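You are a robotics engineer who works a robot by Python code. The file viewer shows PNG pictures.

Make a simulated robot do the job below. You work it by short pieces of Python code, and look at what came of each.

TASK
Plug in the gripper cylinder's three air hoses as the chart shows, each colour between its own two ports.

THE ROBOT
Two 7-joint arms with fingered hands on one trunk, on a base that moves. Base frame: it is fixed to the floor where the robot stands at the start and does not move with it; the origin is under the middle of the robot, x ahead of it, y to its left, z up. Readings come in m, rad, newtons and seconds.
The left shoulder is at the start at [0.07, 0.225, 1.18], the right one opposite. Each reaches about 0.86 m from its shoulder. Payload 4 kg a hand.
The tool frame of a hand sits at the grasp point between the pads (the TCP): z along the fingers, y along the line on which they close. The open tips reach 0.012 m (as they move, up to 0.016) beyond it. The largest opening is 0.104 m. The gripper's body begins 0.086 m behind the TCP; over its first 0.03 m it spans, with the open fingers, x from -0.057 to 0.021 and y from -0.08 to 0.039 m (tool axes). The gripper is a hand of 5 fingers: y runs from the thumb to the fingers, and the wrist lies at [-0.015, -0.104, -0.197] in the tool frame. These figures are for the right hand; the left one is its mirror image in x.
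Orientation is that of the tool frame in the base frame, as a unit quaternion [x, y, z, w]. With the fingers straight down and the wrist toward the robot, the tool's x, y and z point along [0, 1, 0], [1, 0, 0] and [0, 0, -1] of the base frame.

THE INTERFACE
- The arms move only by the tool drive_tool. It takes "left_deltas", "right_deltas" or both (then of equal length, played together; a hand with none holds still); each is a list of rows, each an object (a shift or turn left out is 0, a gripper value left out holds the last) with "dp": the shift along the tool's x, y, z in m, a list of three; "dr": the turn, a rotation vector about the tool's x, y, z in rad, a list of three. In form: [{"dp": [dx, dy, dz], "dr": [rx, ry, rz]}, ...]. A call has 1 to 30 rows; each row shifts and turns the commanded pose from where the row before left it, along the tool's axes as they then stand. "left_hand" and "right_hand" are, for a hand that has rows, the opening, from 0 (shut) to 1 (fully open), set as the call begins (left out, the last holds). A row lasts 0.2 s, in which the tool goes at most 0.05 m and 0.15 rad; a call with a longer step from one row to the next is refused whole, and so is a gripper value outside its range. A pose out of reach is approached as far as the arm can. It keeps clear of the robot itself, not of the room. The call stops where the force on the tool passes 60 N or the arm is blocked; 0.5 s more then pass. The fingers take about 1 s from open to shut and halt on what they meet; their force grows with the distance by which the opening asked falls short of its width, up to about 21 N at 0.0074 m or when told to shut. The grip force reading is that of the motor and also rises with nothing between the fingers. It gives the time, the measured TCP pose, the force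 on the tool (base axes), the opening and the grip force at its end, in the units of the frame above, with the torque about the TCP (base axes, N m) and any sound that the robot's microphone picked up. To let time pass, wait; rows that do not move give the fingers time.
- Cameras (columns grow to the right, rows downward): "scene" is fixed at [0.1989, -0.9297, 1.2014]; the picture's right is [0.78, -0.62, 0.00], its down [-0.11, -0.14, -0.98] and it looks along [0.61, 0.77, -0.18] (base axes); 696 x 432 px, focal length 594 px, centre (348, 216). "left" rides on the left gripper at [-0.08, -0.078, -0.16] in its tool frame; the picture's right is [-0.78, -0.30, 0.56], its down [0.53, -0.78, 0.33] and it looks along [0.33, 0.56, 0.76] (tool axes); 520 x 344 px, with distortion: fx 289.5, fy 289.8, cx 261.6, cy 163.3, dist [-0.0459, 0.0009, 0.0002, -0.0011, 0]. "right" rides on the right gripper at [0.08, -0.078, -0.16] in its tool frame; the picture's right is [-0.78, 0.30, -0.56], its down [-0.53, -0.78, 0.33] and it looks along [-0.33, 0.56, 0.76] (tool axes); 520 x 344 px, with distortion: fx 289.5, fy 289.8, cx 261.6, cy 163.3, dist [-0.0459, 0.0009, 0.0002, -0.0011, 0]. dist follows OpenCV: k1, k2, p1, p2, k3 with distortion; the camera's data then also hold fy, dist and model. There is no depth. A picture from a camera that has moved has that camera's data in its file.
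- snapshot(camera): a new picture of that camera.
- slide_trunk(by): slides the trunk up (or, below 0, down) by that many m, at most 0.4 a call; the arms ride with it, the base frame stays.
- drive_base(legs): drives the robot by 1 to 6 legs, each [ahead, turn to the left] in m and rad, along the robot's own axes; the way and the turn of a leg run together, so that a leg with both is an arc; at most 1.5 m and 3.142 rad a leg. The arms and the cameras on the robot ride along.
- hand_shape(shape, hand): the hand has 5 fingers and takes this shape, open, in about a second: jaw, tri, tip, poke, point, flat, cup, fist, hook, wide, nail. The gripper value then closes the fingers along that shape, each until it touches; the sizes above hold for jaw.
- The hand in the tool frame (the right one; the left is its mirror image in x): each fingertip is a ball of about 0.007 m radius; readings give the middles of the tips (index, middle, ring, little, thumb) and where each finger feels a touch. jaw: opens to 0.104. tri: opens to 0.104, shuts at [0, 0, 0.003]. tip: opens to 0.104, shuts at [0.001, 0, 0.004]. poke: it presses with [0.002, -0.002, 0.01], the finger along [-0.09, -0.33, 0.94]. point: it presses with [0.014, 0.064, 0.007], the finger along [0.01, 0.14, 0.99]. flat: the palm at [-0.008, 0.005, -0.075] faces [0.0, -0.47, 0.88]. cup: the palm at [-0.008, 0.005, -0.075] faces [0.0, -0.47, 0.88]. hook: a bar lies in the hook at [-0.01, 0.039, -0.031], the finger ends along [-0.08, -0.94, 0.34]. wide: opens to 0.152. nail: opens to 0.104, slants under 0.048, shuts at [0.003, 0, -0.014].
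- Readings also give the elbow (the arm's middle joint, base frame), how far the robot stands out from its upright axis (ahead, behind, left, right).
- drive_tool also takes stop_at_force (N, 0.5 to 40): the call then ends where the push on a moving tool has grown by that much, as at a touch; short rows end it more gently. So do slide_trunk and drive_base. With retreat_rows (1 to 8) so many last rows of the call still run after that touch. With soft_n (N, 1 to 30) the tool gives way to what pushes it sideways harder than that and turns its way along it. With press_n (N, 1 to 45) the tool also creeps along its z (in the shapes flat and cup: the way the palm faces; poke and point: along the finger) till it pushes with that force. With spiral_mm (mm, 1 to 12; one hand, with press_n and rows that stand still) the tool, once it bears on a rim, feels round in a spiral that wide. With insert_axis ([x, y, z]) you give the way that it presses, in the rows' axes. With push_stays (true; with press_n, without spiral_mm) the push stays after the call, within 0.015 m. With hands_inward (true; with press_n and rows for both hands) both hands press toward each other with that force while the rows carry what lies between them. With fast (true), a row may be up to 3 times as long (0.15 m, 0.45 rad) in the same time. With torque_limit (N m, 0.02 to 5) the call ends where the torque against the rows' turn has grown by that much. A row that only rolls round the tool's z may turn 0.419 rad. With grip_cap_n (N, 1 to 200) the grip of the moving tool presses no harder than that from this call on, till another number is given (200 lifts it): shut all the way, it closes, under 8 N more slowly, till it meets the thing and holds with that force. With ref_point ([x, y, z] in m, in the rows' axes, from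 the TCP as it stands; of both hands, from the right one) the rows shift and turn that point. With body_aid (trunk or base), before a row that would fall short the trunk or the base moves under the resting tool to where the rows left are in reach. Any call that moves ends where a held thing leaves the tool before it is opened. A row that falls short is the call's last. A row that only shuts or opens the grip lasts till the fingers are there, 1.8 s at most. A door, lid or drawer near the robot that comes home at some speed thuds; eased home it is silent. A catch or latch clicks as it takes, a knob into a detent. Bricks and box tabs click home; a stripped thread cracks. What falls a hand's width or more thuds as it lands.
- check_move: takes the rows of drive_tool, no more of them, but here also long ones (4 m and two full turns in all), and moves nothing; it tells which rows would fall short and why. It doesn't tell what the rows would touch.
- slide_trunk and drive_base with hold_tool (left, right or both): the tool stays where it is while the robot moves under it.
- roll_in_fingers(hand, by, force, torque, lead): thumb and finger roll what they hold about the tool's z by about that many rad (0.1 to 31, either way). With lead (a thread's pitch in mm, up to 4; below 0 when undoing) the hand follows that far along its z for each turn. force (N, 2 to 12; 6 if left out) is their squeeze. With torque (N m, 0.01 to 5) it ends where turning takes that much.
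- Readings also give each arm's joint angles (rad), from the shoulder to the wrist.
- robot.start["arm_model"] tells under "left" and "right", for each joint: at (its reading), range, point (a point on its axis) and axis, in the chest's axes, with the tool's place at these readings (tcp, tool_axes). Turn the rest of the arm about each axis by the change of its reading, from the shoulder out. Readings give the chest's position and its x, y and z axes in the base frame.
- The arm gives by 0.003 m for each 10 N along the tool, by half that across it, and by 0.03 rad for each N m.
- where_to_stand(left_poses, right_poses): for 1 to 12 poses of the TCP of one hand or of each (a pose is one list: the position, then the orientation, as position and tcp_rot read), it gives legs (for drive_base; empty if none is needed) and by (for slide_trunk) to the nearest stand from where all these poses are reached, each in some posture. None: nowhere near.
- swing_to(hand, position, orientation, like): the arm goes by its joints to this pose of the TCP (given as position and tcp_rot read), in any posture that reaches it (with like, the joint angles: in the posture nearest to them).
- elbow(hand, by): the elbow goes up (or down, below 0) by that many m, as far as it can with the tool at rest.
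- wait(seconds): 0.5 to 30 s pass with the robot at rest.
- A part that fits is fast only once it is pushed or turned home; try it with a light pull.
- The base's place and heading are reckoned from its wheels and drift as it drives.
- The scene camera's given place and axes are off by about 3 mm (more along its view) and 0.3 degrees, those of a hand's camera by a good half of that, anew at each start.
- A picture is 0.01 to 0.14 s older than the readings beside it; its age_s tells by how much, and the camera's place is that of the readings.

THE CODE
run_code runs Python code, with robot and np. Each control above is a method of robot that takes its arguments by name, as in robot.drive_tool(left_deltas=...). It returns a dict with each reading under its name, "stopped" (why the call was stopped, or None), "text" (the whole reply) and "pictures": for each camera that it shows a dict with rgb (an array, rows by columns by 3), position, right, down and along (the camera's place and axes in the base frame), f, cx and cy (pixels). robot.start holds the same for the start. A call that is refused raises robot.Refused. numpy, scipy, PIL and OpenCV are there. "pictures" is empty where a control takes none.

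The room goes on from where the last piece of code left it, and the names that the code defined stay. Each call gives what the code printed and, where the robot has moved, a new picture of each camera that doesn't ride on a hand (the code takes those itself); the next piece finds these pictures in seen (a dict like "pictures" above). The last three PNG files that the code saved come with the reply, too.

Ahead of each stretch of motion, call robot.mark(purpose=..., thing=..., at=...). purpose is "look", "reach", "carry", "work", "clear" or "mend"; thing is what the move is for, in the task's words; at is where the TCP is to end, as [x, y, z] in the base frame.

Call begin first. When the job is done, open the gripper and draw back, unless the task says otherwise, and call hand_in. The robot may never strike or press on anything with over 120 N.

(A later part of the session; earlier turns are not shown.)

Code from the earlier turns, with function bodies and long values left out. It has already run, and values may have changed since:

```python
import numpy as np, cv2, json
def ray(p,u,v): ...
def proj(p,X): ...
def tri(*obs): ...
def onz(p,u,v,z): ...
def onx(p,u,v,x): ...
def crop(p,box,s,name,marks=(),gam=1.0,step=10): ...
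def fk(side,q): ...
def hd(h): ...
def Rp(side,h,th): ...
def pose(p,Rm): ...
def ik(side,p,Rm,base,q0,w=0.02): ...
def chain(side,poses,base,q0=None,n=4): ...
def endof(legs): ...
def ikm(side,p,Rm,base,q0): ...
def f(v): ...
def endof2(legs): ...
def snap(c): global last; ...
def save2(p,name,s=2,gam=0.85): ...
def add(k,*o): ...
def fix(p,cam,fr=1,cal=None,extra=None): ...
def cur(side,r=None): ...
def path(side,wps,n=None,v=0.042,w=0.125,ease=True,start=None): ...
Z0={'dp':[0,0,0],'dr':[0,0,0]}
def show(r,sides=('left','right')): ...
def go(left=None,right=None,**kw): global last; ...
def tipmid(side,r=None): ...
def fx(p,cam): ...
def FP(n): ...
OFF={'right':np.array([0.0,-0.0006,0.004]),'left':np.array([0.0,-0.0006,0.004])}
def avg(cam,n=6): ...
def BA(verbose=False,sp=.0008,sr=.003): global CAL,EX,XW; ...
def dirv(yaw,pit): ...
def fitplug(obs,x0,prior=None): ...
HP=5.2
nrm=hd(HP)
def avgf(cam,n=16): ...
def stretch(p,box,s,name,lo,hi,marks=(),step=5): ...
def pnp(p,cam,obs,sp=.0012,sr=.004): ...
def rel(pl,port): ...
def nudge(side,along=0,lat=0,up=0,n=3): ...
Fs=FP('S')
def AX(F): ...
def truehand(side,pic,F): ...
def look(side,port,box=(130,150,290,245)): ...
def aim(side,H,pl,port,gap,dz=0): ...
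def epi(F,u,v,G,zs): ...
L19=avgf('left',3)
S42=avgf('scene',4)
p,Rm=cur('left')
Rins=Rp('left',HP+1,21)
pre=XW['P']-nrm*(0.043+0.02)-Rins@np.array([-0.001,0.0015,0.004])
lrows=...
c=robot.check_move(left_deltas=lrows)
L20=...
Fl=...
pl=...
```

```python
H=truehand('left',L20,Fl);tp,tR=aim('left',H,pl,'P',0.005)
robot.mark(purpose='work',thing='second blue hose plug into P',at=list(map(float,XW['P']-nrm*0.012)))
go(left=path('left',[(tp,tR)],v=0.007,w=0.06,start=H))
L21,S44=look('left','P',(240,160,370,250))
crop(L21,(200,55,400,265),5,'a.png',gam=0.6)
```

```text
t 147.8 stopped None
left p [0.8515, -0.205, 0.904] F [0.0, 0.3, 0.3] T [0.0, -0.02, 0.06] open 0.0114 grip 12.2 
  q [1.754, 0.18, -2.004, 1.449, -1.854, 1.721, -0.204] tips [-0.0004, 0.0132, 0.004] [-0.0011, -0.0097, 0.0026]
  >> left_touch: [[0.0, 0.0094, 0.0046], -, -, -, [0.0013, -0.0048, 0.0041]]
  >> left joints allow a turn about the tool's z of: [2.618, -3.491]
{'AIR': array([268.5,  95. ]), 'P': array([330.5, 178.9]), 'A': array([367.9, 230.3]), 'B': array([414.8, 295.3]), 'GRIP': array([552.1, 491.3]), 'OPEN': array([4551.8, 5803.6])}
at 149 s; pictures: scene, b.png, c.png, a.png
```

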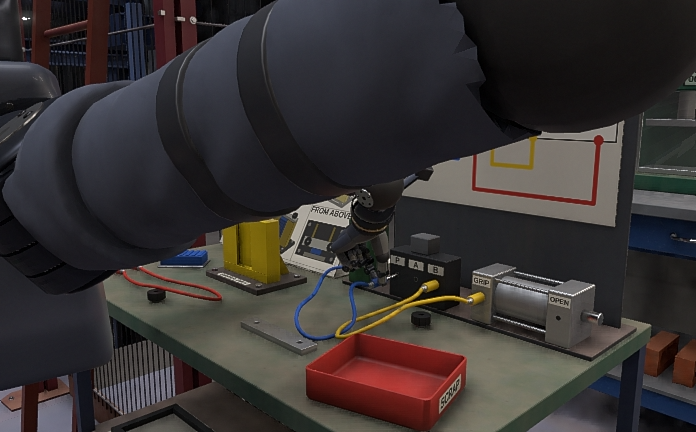

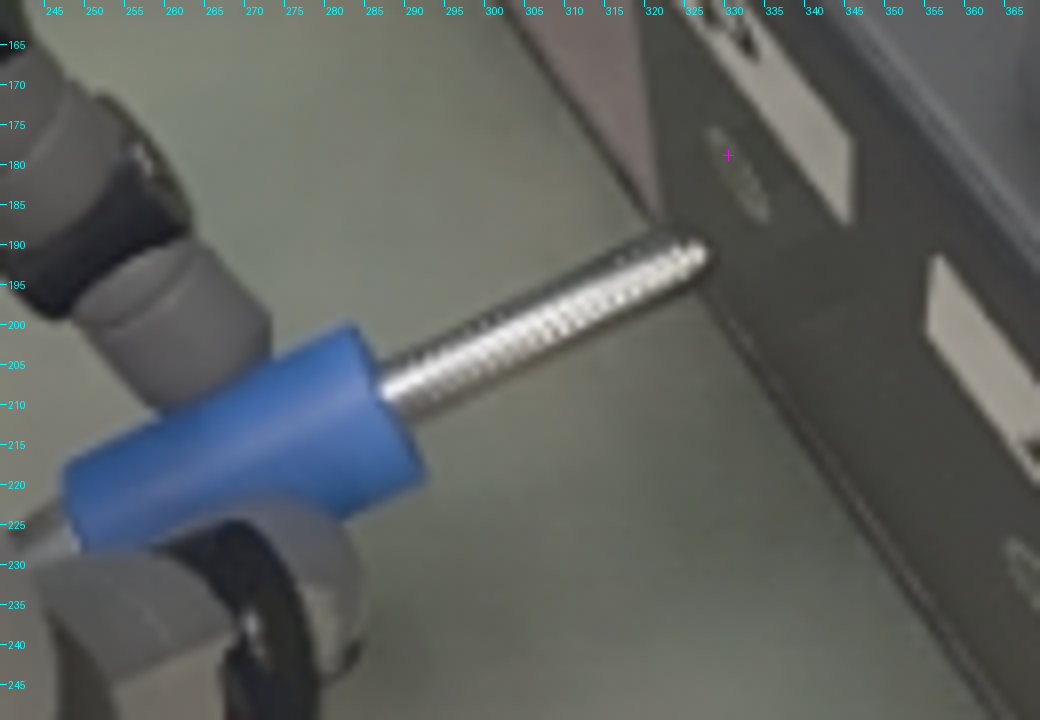

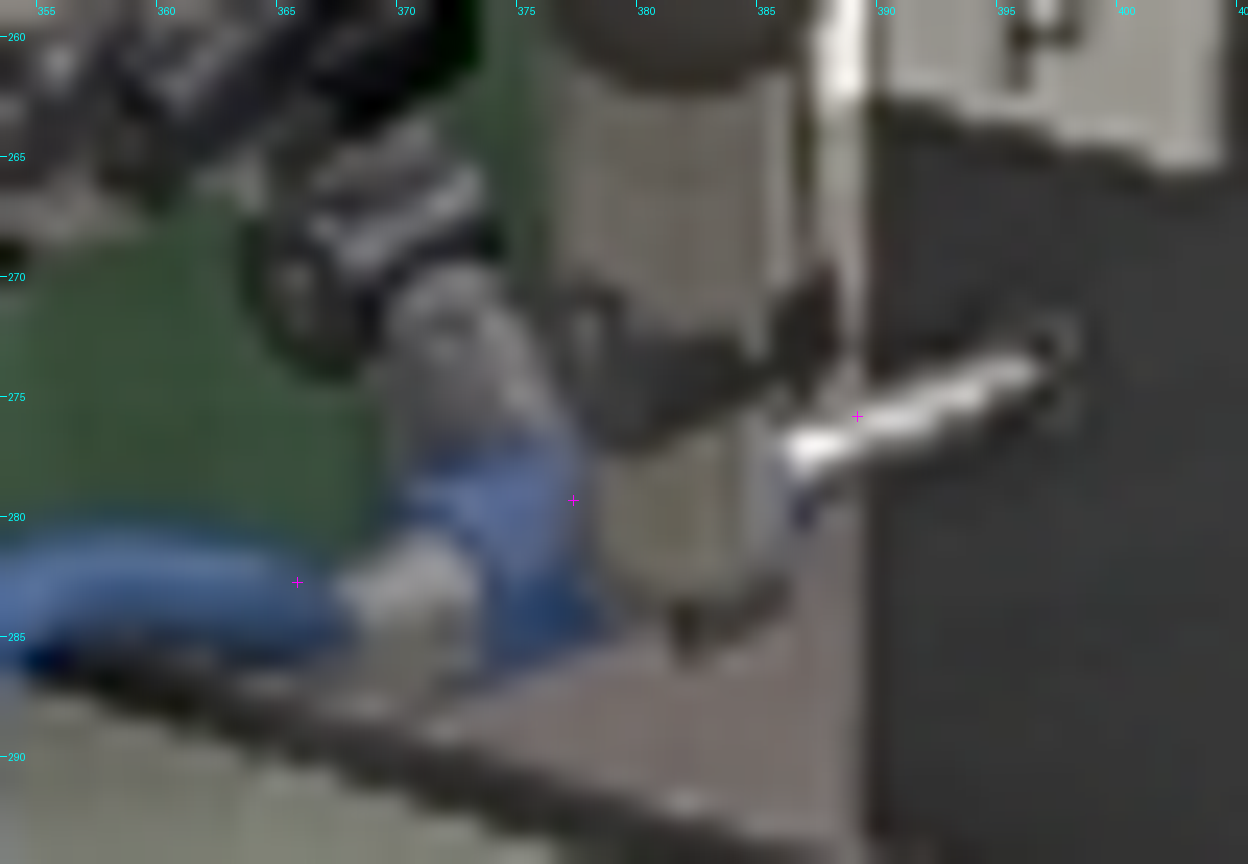

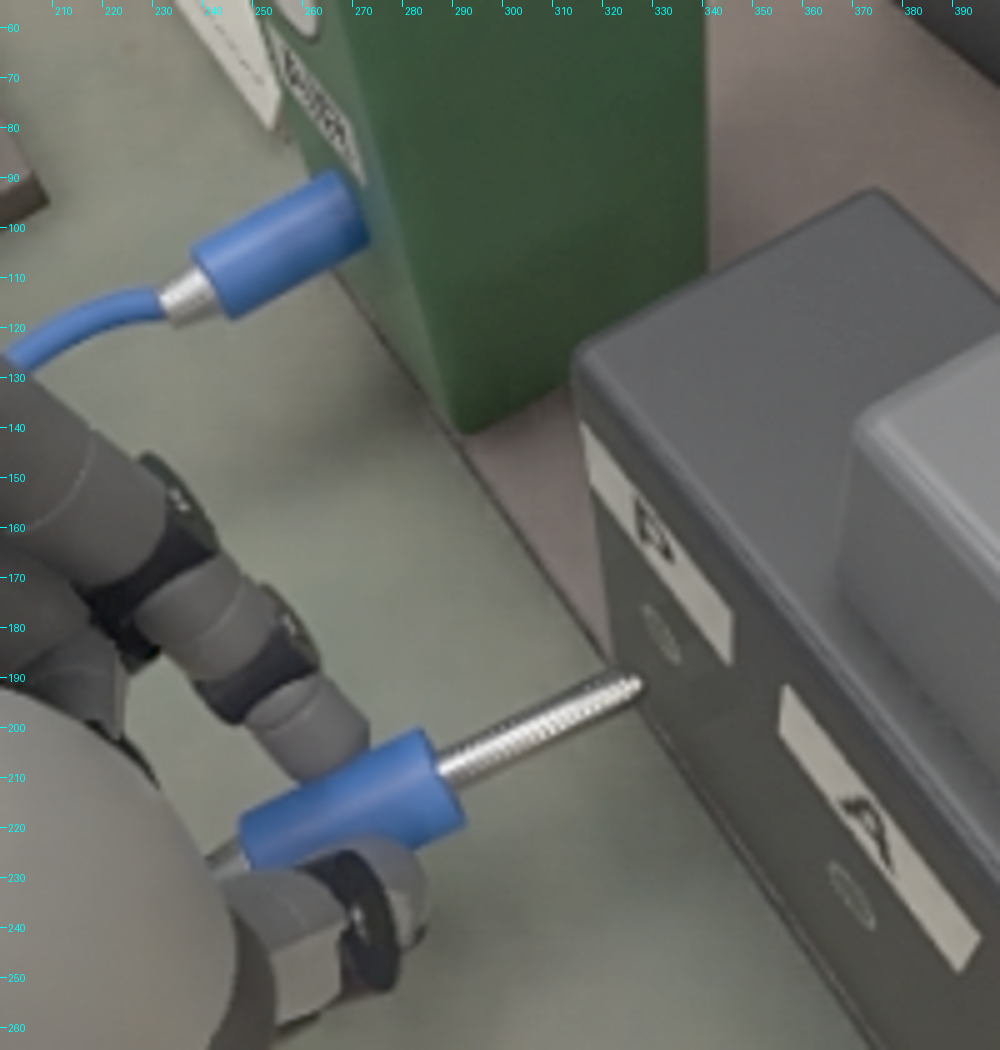

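```python
Fl=pnp(L21,'left',[('P',331.8,181.3,.3),('A',370,233.5,.5),('AIR',268.7,96.5,1.5)],sp=.002)
pl=fitplug([(Fl,0,328.8,190.0,.6,.3),(Fl,.03,287.3,210.0,.7,.3),(Fs,0,397,273.9,.8,.3),(Fs,.022,387.5,277.2,3,.3),(Fs,.058,372.5,282.8,1,.4),(Fs,.067,368,284,1,.5)],[0.895,-0.2,0.9,0,3]);rel(pl,'P')
```

```text
pnp [-0.0005 -0.0013  0.0015  0.0012 -0.0002  0.0005] res [ 0.2  0.  -0.4 -0.2  0.3  0. ]
tip [ 0.8967 -0.2034  0.9018] yaw -0.8 pitch 5.1 res [-0.7  0.1  1.2 -0.4 -0.2  0.2 -0.   0.  -0.9  0.7 -0.6 -0.2]
tip rel: along -5.9 lat -5.1 up 1.7 mm; yaw err -6.0 pitch 5.1
at 149 s; pictures: none, as the robot has not moved
```

```python
go(left=nudge('left',3.2,5.0,-1.5,3))
L22,S45=look('left','P',(270,160,380,245))
```

```text
t 149.6 stopped stopped in row 2 (left hand): the held thing left the tool; the commanded pose is now the measured one
left p [0.8511, -0.2049, 0.9039] F [-0.2, 0.1, -0.6] T [0.02, -0.01, -0.01] open 0.0002 grip 0.0 
  q [1.754, 0.18, -2.004, 1.449, -1.854, 1.721, -0.202] tips [-0.0008, 0.009, 0.0036] [0.0012, -0.0052, 0.0025]
  >> left joints allow a turn about the tool's z of: [2.618, -3.491]
  >> stopped in row 2 (left hand): the held thing left the tool; the commanded pose is now the measured one
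{'AIR': array([268.6,  94.7]), 'P': array([330.7, 178.6]), 'A': array([368.2, 229.9]), 'B': array([415.2, 295. ]), 'GRIP': array([552.7, 491.1]), 'OPEN': array([4670.3, 5946.5])}
at 150 s; pictures: scene, a.png, b.png, c.png
```

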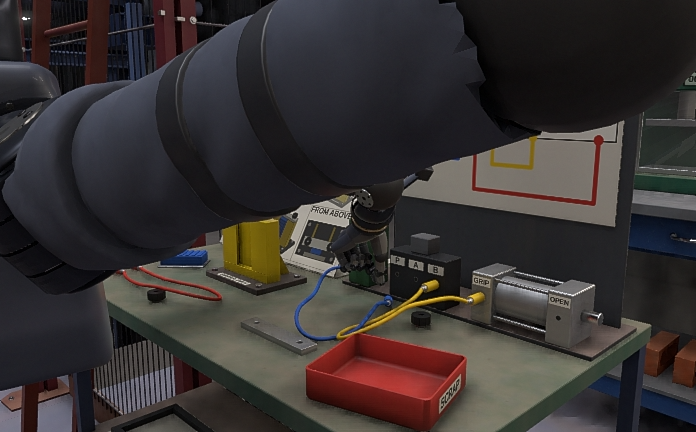

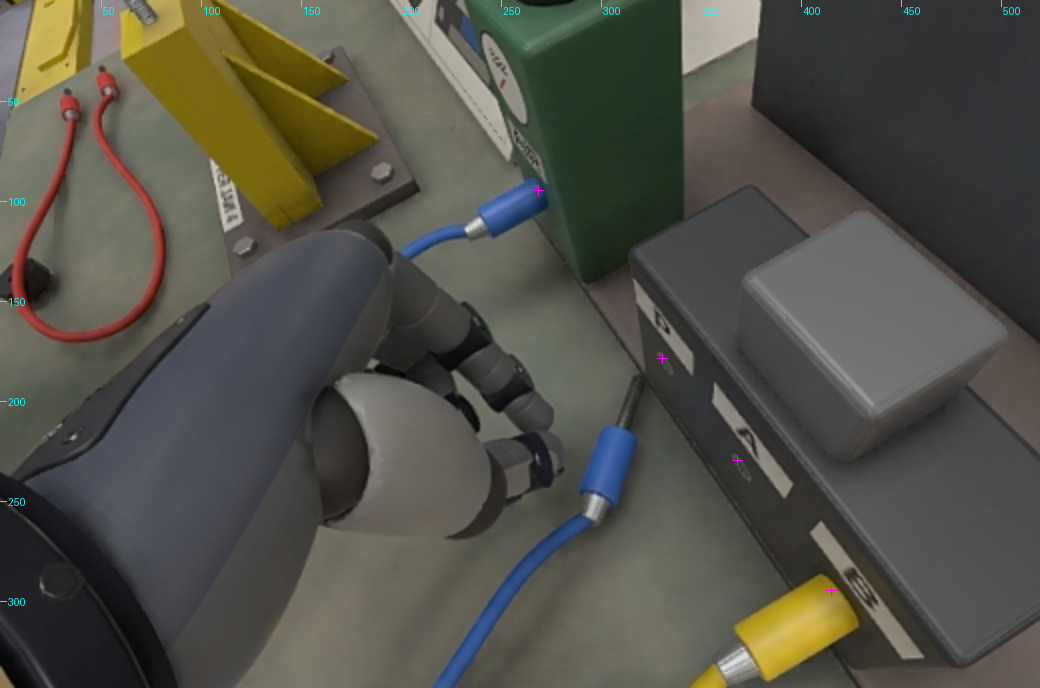

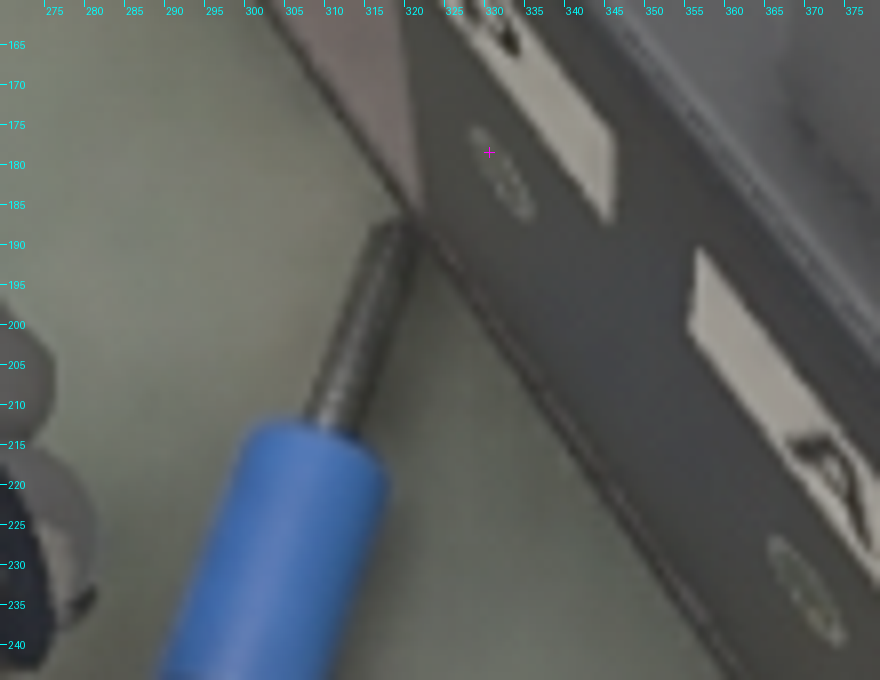

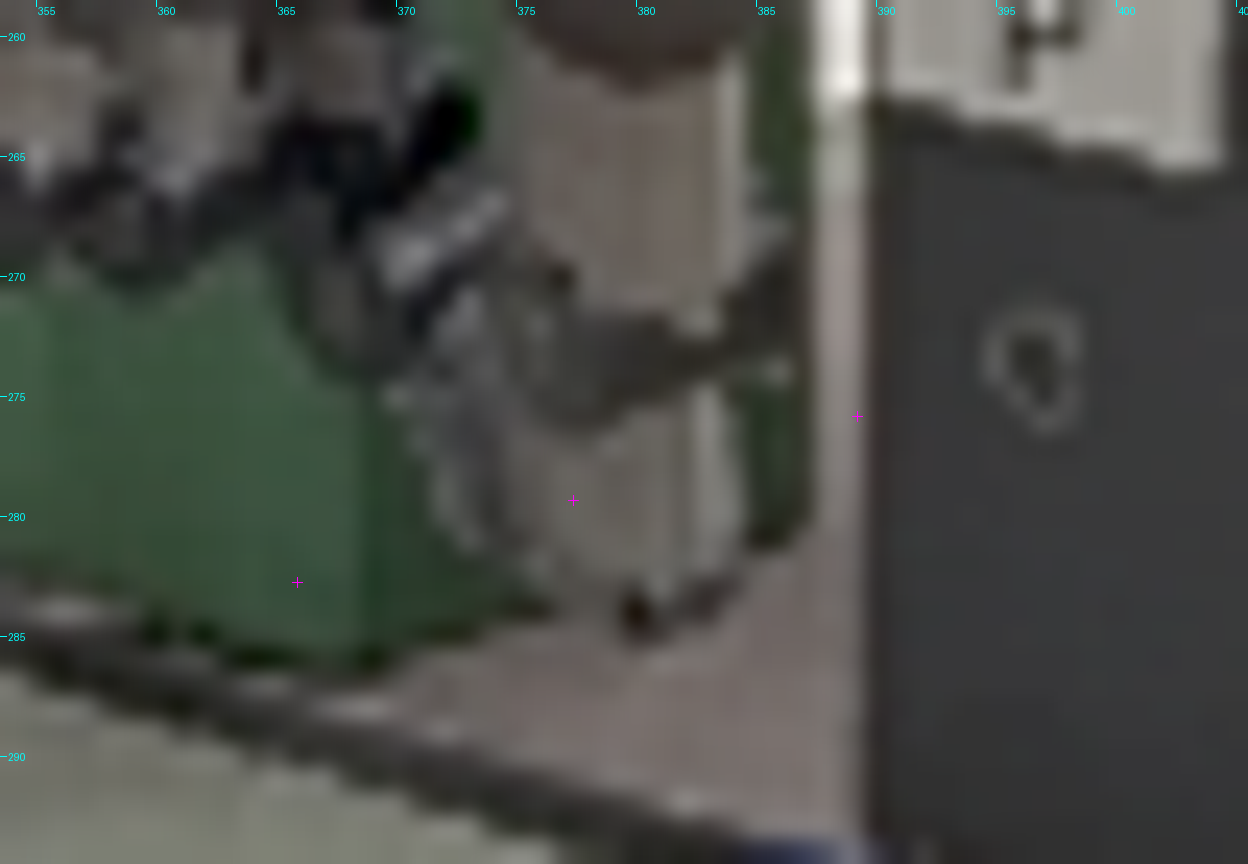

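```python
crop(S45,(350,270,420,325),18,'a.png',gam=0.6,step=5);crop(L22,(265,175,345,285),10,'b.png',gam=0.7,step=5)
crop(S45,(280,250,500,380),6,'c.png',gam=0.7)
```

```text
at 150 s; pictures: a.png, b.png, c.png
```

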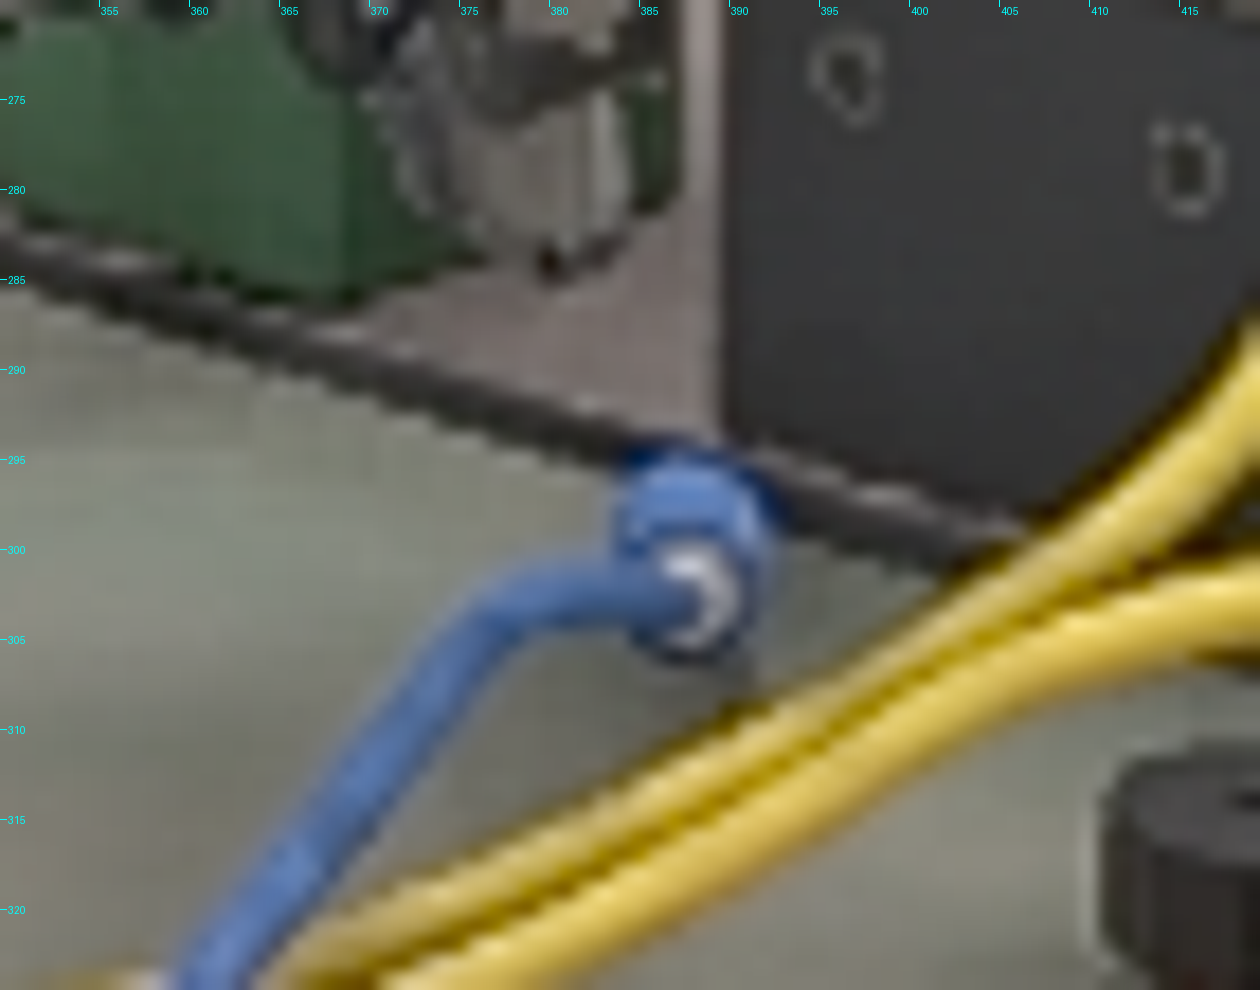

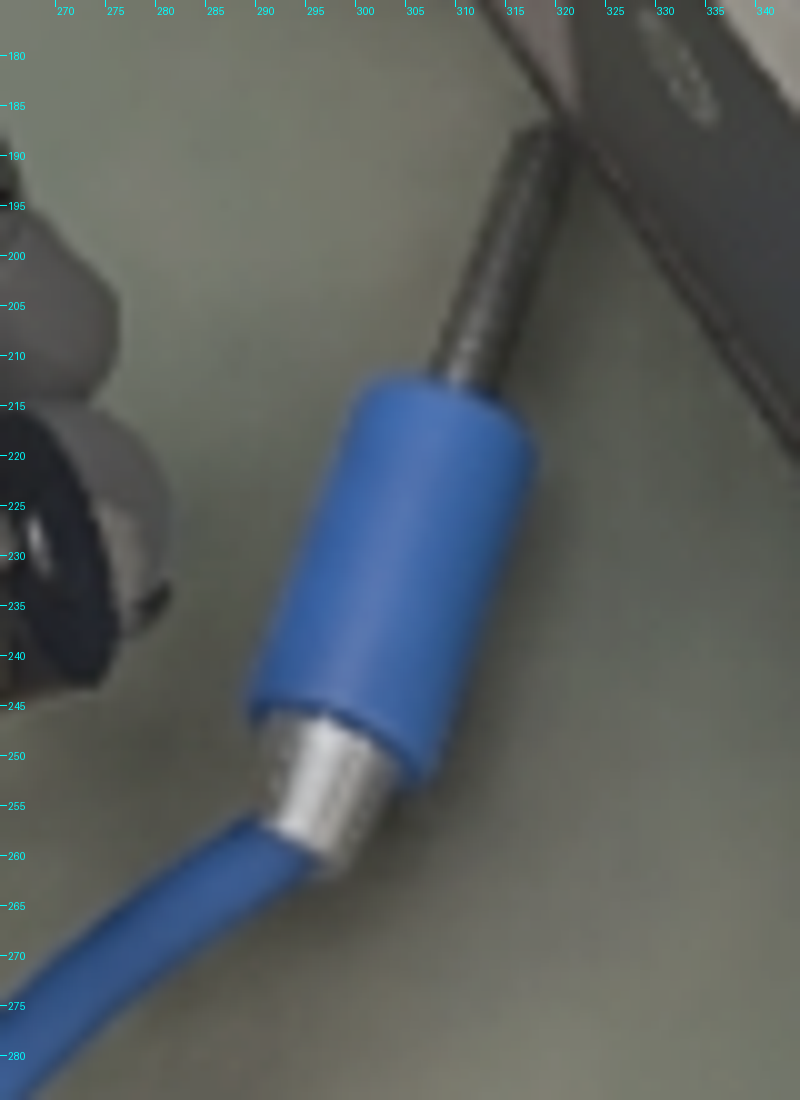

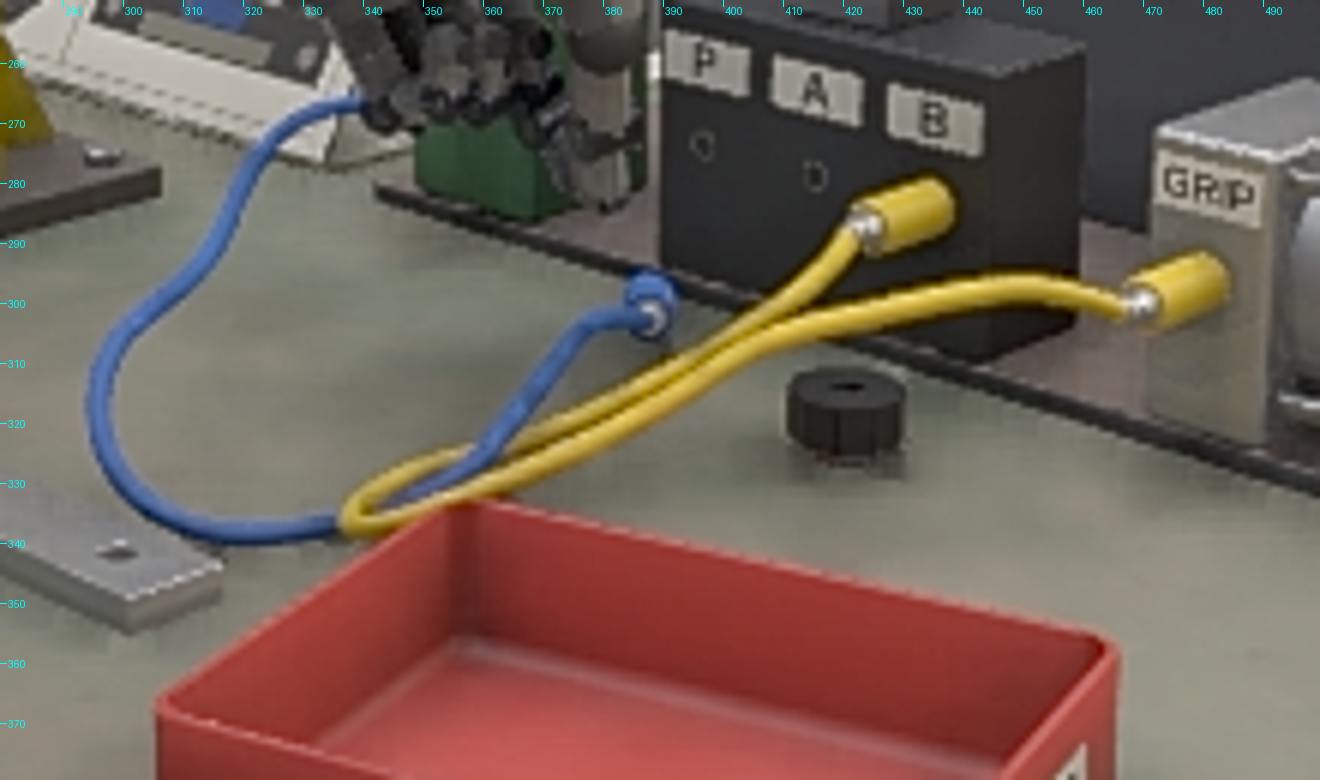

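```python
Fl=pnp(L22,'left',[('P',332.2,181.1,.3),('A',370.3,233.3,.5),('AIR',268.8,96.3,1.5)],sp=.002)
pb=fitplug([(Fl,0,319.6,186.5,.7,.4),(Fl,.03,309.6,216.5,1.5,.3),(Fl,.058,298.2,249.8,1,.3),(Fl,.067,294.2,259.5,1,.5),(Fs,.058,387.8,301.8,.4,.4),(Fs,.03,388,299,.5,.5)],[0.895,-0.19,0.854,48,-8])
H=truehand('left',L22,Fl);g=pb[:3]-0.0485*dirv(*pb[3:]);print(g,H[0])
for h,th in [(46,14),(40,14),(35,14),(30,14),(25,14),(35,20)]:
    Rg=Rp('left',h,th);t=g-Rg@np.array([-0.001,0,0.002])
    rows=path('left',[(t+[0,0,0.036],Rg),(t,Rg)],v=0.012,start=H)
    print(h,th,robot.check_move(left_deltas=rows)['text'].split('\n')[0][:220])
```

```text
pnp [-0.0006 -0.0015  0.0014  0.0011 -0.0003  0.0002] res [ 0.   0.1 -0.2 -0.2  0.4  0. ]
tip [ 0.8998 -0.1766  0.8545] yaw 48.3 pitch -7.9 res [-0.2 -0.4 -0.3  0.3  0.9  0.5 -0.5 -0.9 -0.3 -0.3  0.5  0.6]
[ 0.8678 -0.2125  0.8612] [ 0.8512 -0.2026  0.9037]
46 14 left hand would fall short: row 11 (row 11: joint 6 at its end (1 is at the shoulder); short by 0.011 m and 0.0 rad; the last pose is in reach with the trunk moved by -0.05 m; with body_aid the robot looks for a place fr
40 14 every row is in reach
35 14 every row is in reach
30 14 every row is in reach
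25 14 every row is in reach
35 20 every row is in reach
at 150 s; pictures: scene
```

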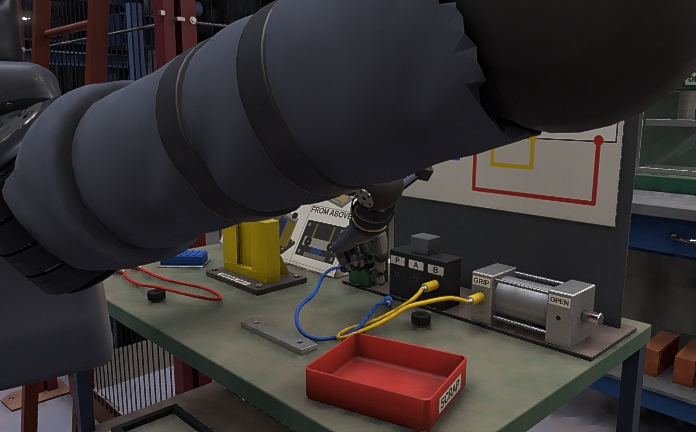

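```python
Rg=Rp('left',40,13);t=g-Rg@np.array([-0.001,0.0,0.002]);t[2]=0.8628;print(t)
robot.mark(purpose='mend',thing='second blue hose plug',at=list(map(float,t)))
go(left=path('left',[(t+[0,0,0.032],Rg),(t,Rg)],v=0.012,start=H),left_hand=0.26)
L23=avgf('left',2);S46=avgf('scene',2);crop(L23,(215,150,365,260),8,'b.png',step=5,gam=0.7);crop(S46,(350,260,430,320),14,'a.png',gam=0.6,step=5)
```

```text
[ 0.8667 -0.2134  0.8628]
t 152.2 stopped None
left p [0.8675, -0.2161, 0.8624] F [0.5, 0.8, -0.4] T [0.02, -0.02, 0.03] open 0.0253 grip 0.1 
  q [1.497, -0.208, -1.895, 0.41, -1.655, 1.974, -0.187] tips [-0.0002, 0.0204, 0.0043] [-0.0002, -0.0224, 0.0033]
  >> left joints allow a turn about the tool's z of: [3.142, 0.0]
at 152 s; pictures: scene, b.png, a.png
```

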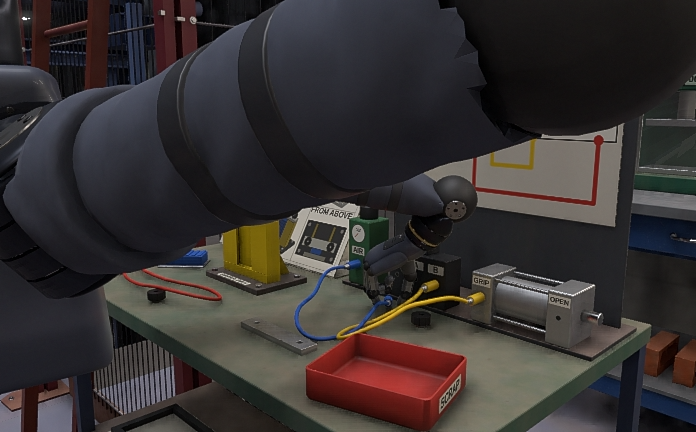

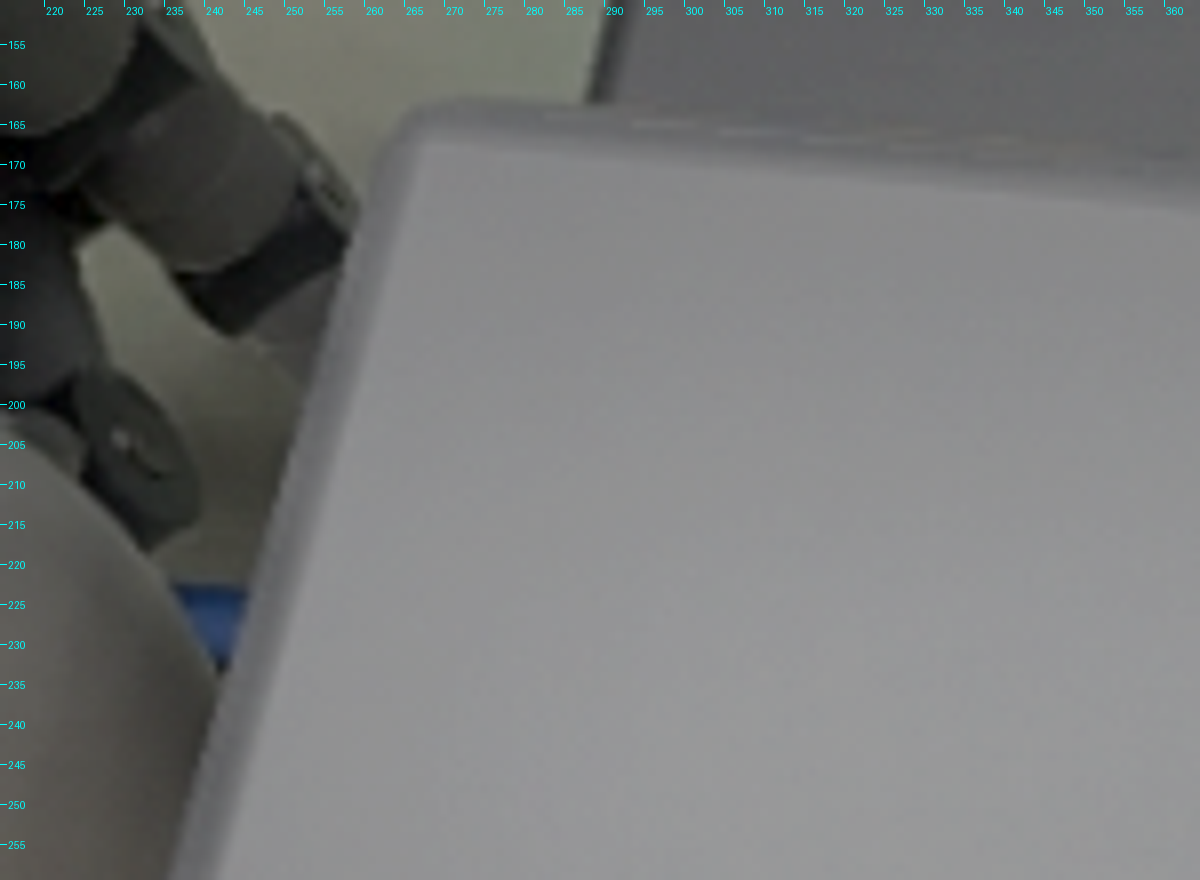

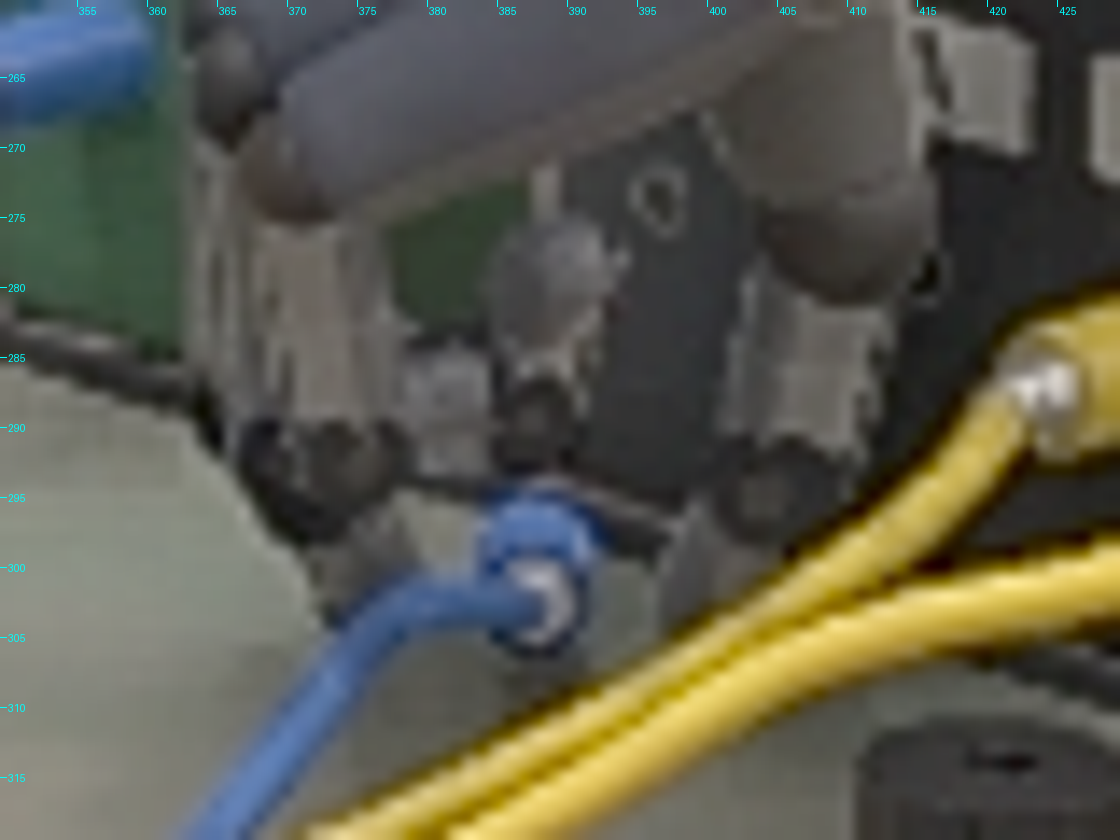

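```python
robot.mark(purpose="mend",thing="second blue plug",at=[0.8675,-0.2161,0.8624])
r=go(left=[Z0]*5,left_hand=0.0,grip_cap_n=12)
print(r['text'])
s=avgf('scene',8)
c=proj(Fs,cur('left')[0]).astype(int)
crop(s,(c[0]-40,c[1]-30,c[0]+40,c[1]+20),14,'c.png',gam=0.6,step=5)
```

```text
t 154.1 stopped None
left p [0.8672, -0.2161, 0.8627] F [-1.2, -0.6, -0.3] T [0.01, -0.01, 0.07] open 0.0093 grip 12.1 
  q [1.499, -0.208, -1.895, 0.412, -1.655, 1.976, -0.185] tips [-0.0011, 0.0109, 0.0042] [0.001, -0.0131, 0.0024]
  >> left_mean force: [-0.61, -0.12, -0.02]
  >> left_touch: [[-0.001, 0.007, 0.0044], -, -, -, [0.0006, -0.0079, 0.0034]]
  >> right_mean force: [0.05, -0.17, -0.09]
  >> left joints allow a turn about the tool's z of: [3.142, 0.0]
t: 154.1
left_position: [0.8672, -0.2161, 0.8627]
left_tcp_rot: [-0.339, 0.934, 0.038, 0.106]
left_contact_force: [-1.2, -0.6, -0.3]
left_mean force: [-0.61, -0.12, -0.02]
left_torque: [0.01, -0.01, 0.07]
left_opening: 0.0093
left_gripper_force: 12.1
left_shape: tip
left_fingertips: [[-0.0011, 0.0109, 0.0042], [0.0082, -0.0028, -0.0562], [0.0253, -0.006, -0.0642], [0.0365, -0.0068, -0.0689], [0.001, -0.0131, 0.0024]]
left_touch: [[-0.001, 0.007, 0.0044], -, -, -, [0.0006, -0.0079, 0.0034]]
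left_joint angles: [1.499, -0.208, -1.895, 0.412, -1.655, 1.976, -0.185]
left_elbow: [0.6345, -0.1611, 1.1063]
right_position: [0.6507, -0.7009, 1.2953]
right_tcp_rot: [0.737, 0.674, 0.031, -0.029]
right_contact_force: [-0.5, -0.1, -0.3]
right_mean force: [0.05, -0.17, -0.09]
right_torque: [0.01, 0.05, 0.0]
right_opening: 0.0299
right_gripper_force: 0.1
right_shape: tip
right_fingertips: [[0.0007, 0.0212, 0.0035], [-0.0097, -0.004, -0.0475], [-0.0261, -0.0067, -0.0558], [-0.0364, -0.0081, -0.0603], [0.0008, -0.022, 0.0028]]
right_joint angles: [2.253, 1.162, -1.204, 1.571, -1.513, 1.951, -2.623]
right_elbow: [0.3982, -0.8121, 1.2328]
left joints allow a turn about the tool's z of: [3.142, 0.0]
trunk travel left (down, up): [-0.632, 0.308]
robot x, y, heading: [0.2401, -0.2848, -0.044]
stands out: [0.71, 0.27, 0.308, 0.589]
chest position: [0.2411, -0.2836, 1.1339]
chest axes: [[0.999, -0.045, 0.0], [0.045, 0.999, 0.0002], [0.0, -0.0002, 1.0]]
at 154 s; pictures: scene, c.png
```

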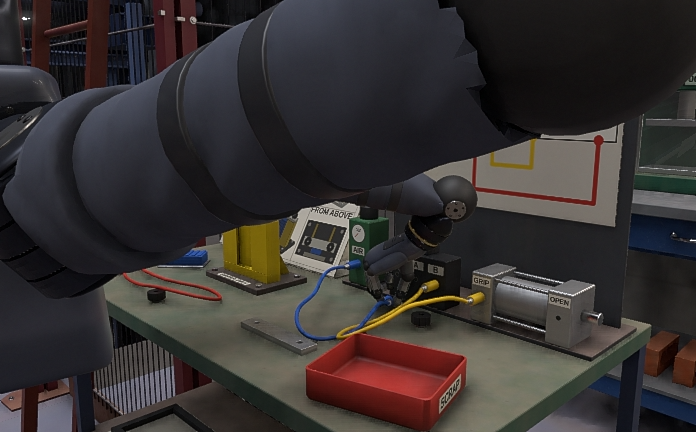

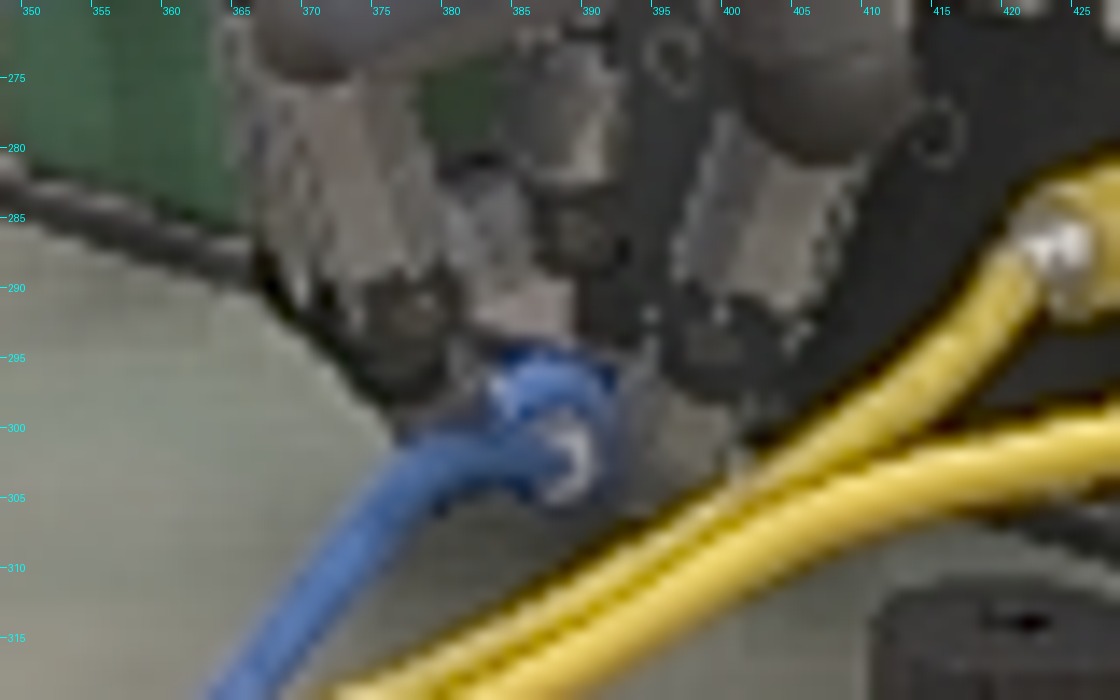

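```python
robot.mark(purpose="mend",thing="second blue plug",at=[0.8672,-0.2161,0.8612])
r=go(left=nudge('left',0,0,-1.6,2)+[Z0],left_hand=0.0,grip_cap_n=2)
r=go(left=[Z0]*2,left_hand=0.0,grip_cap_n=10)
```

```text
t 155.2 stopped None
left p [0.8671, -0.2163, 0.8624] F [-1.2, -1.7, 1.6] T [0.01, 0.0, 0.0] open 0.0104 grip 2.3 
  q [1.496, -0.211, -1.897, 0.403, -1.656, 1.972, -0.19] tips [-0.001, 0.0117, 0.004] [0.0003, -0.0142, 0.0032]
  >> left_touch: [[-0.0021, 0.0073, 0.004], -, -, -, [0.0018, -0.0114, 0.0058]]
  >> left joints allow a turn about the tool's z of: [3.142, 0.0]
t 156.1 stopped None
left p [0.8671, -0.2161, 0.8622] F [-1.3, -1.4, 0.9] T [0.02, 0.0, 0.02] open 0.0095 grip 10.5 
  q [1.496, -0.211, -1.897, 0.401, -1.656, 1.972, -0.19] tips [-0.0013, 0.0111, 0.0036] [-0.001, -0.0133, 0.0038]
  >> left_mean force: [-1.26, -0.27, 1.2]
  >> left_touch: [[-0.0014, 0.0069, 0.0049], -, -, -, [-0.0005, -0.0082, 0.0032]]
  >> right_mean force: [-0.02, -0.08, 0.02]
  >> left joints allow a turn about the tool's z of: [3.142, 0.0]
at 156 s; pictures: scene
```

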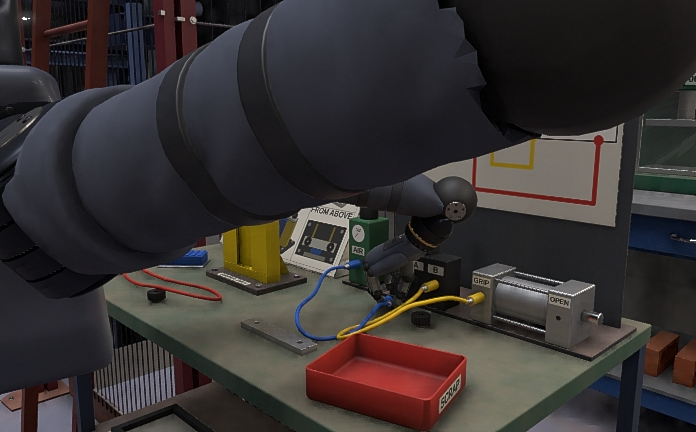

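```python
p0,R0=cur('left')
Rt=Rp('left',HP,18)
pt=XW['P']-0.0685*nrm-Rt@OFF['left'] if isinstance(OFF,dict) else None
print(OFF,pt)
rows=path('left',[(p0+[-0.014,-0.002,0.007],Rp('left',37,14)),((0.838,-0.210,0.888),Rp('left',20,16)),(pt,Rt)],v=0.02,w=0.1)
print(len(rows),robot.check_move(left_deltas=rows)['text'][:300])
robot.mark(purpose="carry",thing="second blue plug to port P",at=list(map(float,pt)))
r=go(left=rows,grip_cap_n=9)
h,s=look('left','P',(240,150,400,245))
```

```text
{'right': array([ 0.001 , -0.0007,  0.003 ]), 'left': array([-0.001 , -0.0007,  0.003 ])} [ 0.8319 -0.2035  0.9027]
9 every row is in reach
left fingertips at the last pose, as now bent (base frame): [[0.833, -0.192, 0.898], [0.807, -0.209, 0.955], [0.789, -0.213, 0.955], [0.776, -0.214, 0.957], [0.835, -0.216, 0.899]]
t 158.4 stopped None
left p [0.8326, -0.2029, 0.9021] F [0.5, -0.1, 0.0] T [0.0, 0.02, 0.01] open 0.0094 grip 8.7 
  q [1.74, 0.155, -1.979, 1.4, -1.744, 1.806, -0.134] tips [-0.0025, 0.0105, 0.0038] [-0.001, -0.0138, 0.0028]
  >> left_touch: [[-0.0022, 0.0071, 0.004], -, -, -, [-0.0004, -0.0083, 0.0028]]
  >> left joints allow a turn about the tool's z of: [2.618, -3.316]
{'AIR': array([308.4,  81.3]), 'P': array([366.4, 175.8]), 'A': array([401.9, 235.1]), 'B': array([446.5, 311.3]), 'GRIP': array([571.6, 540.6]), 'OPEN': array([ 97101.8, 151725.4])}
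at 160 s; pictures: scene, a.png, b.png, c.png
```

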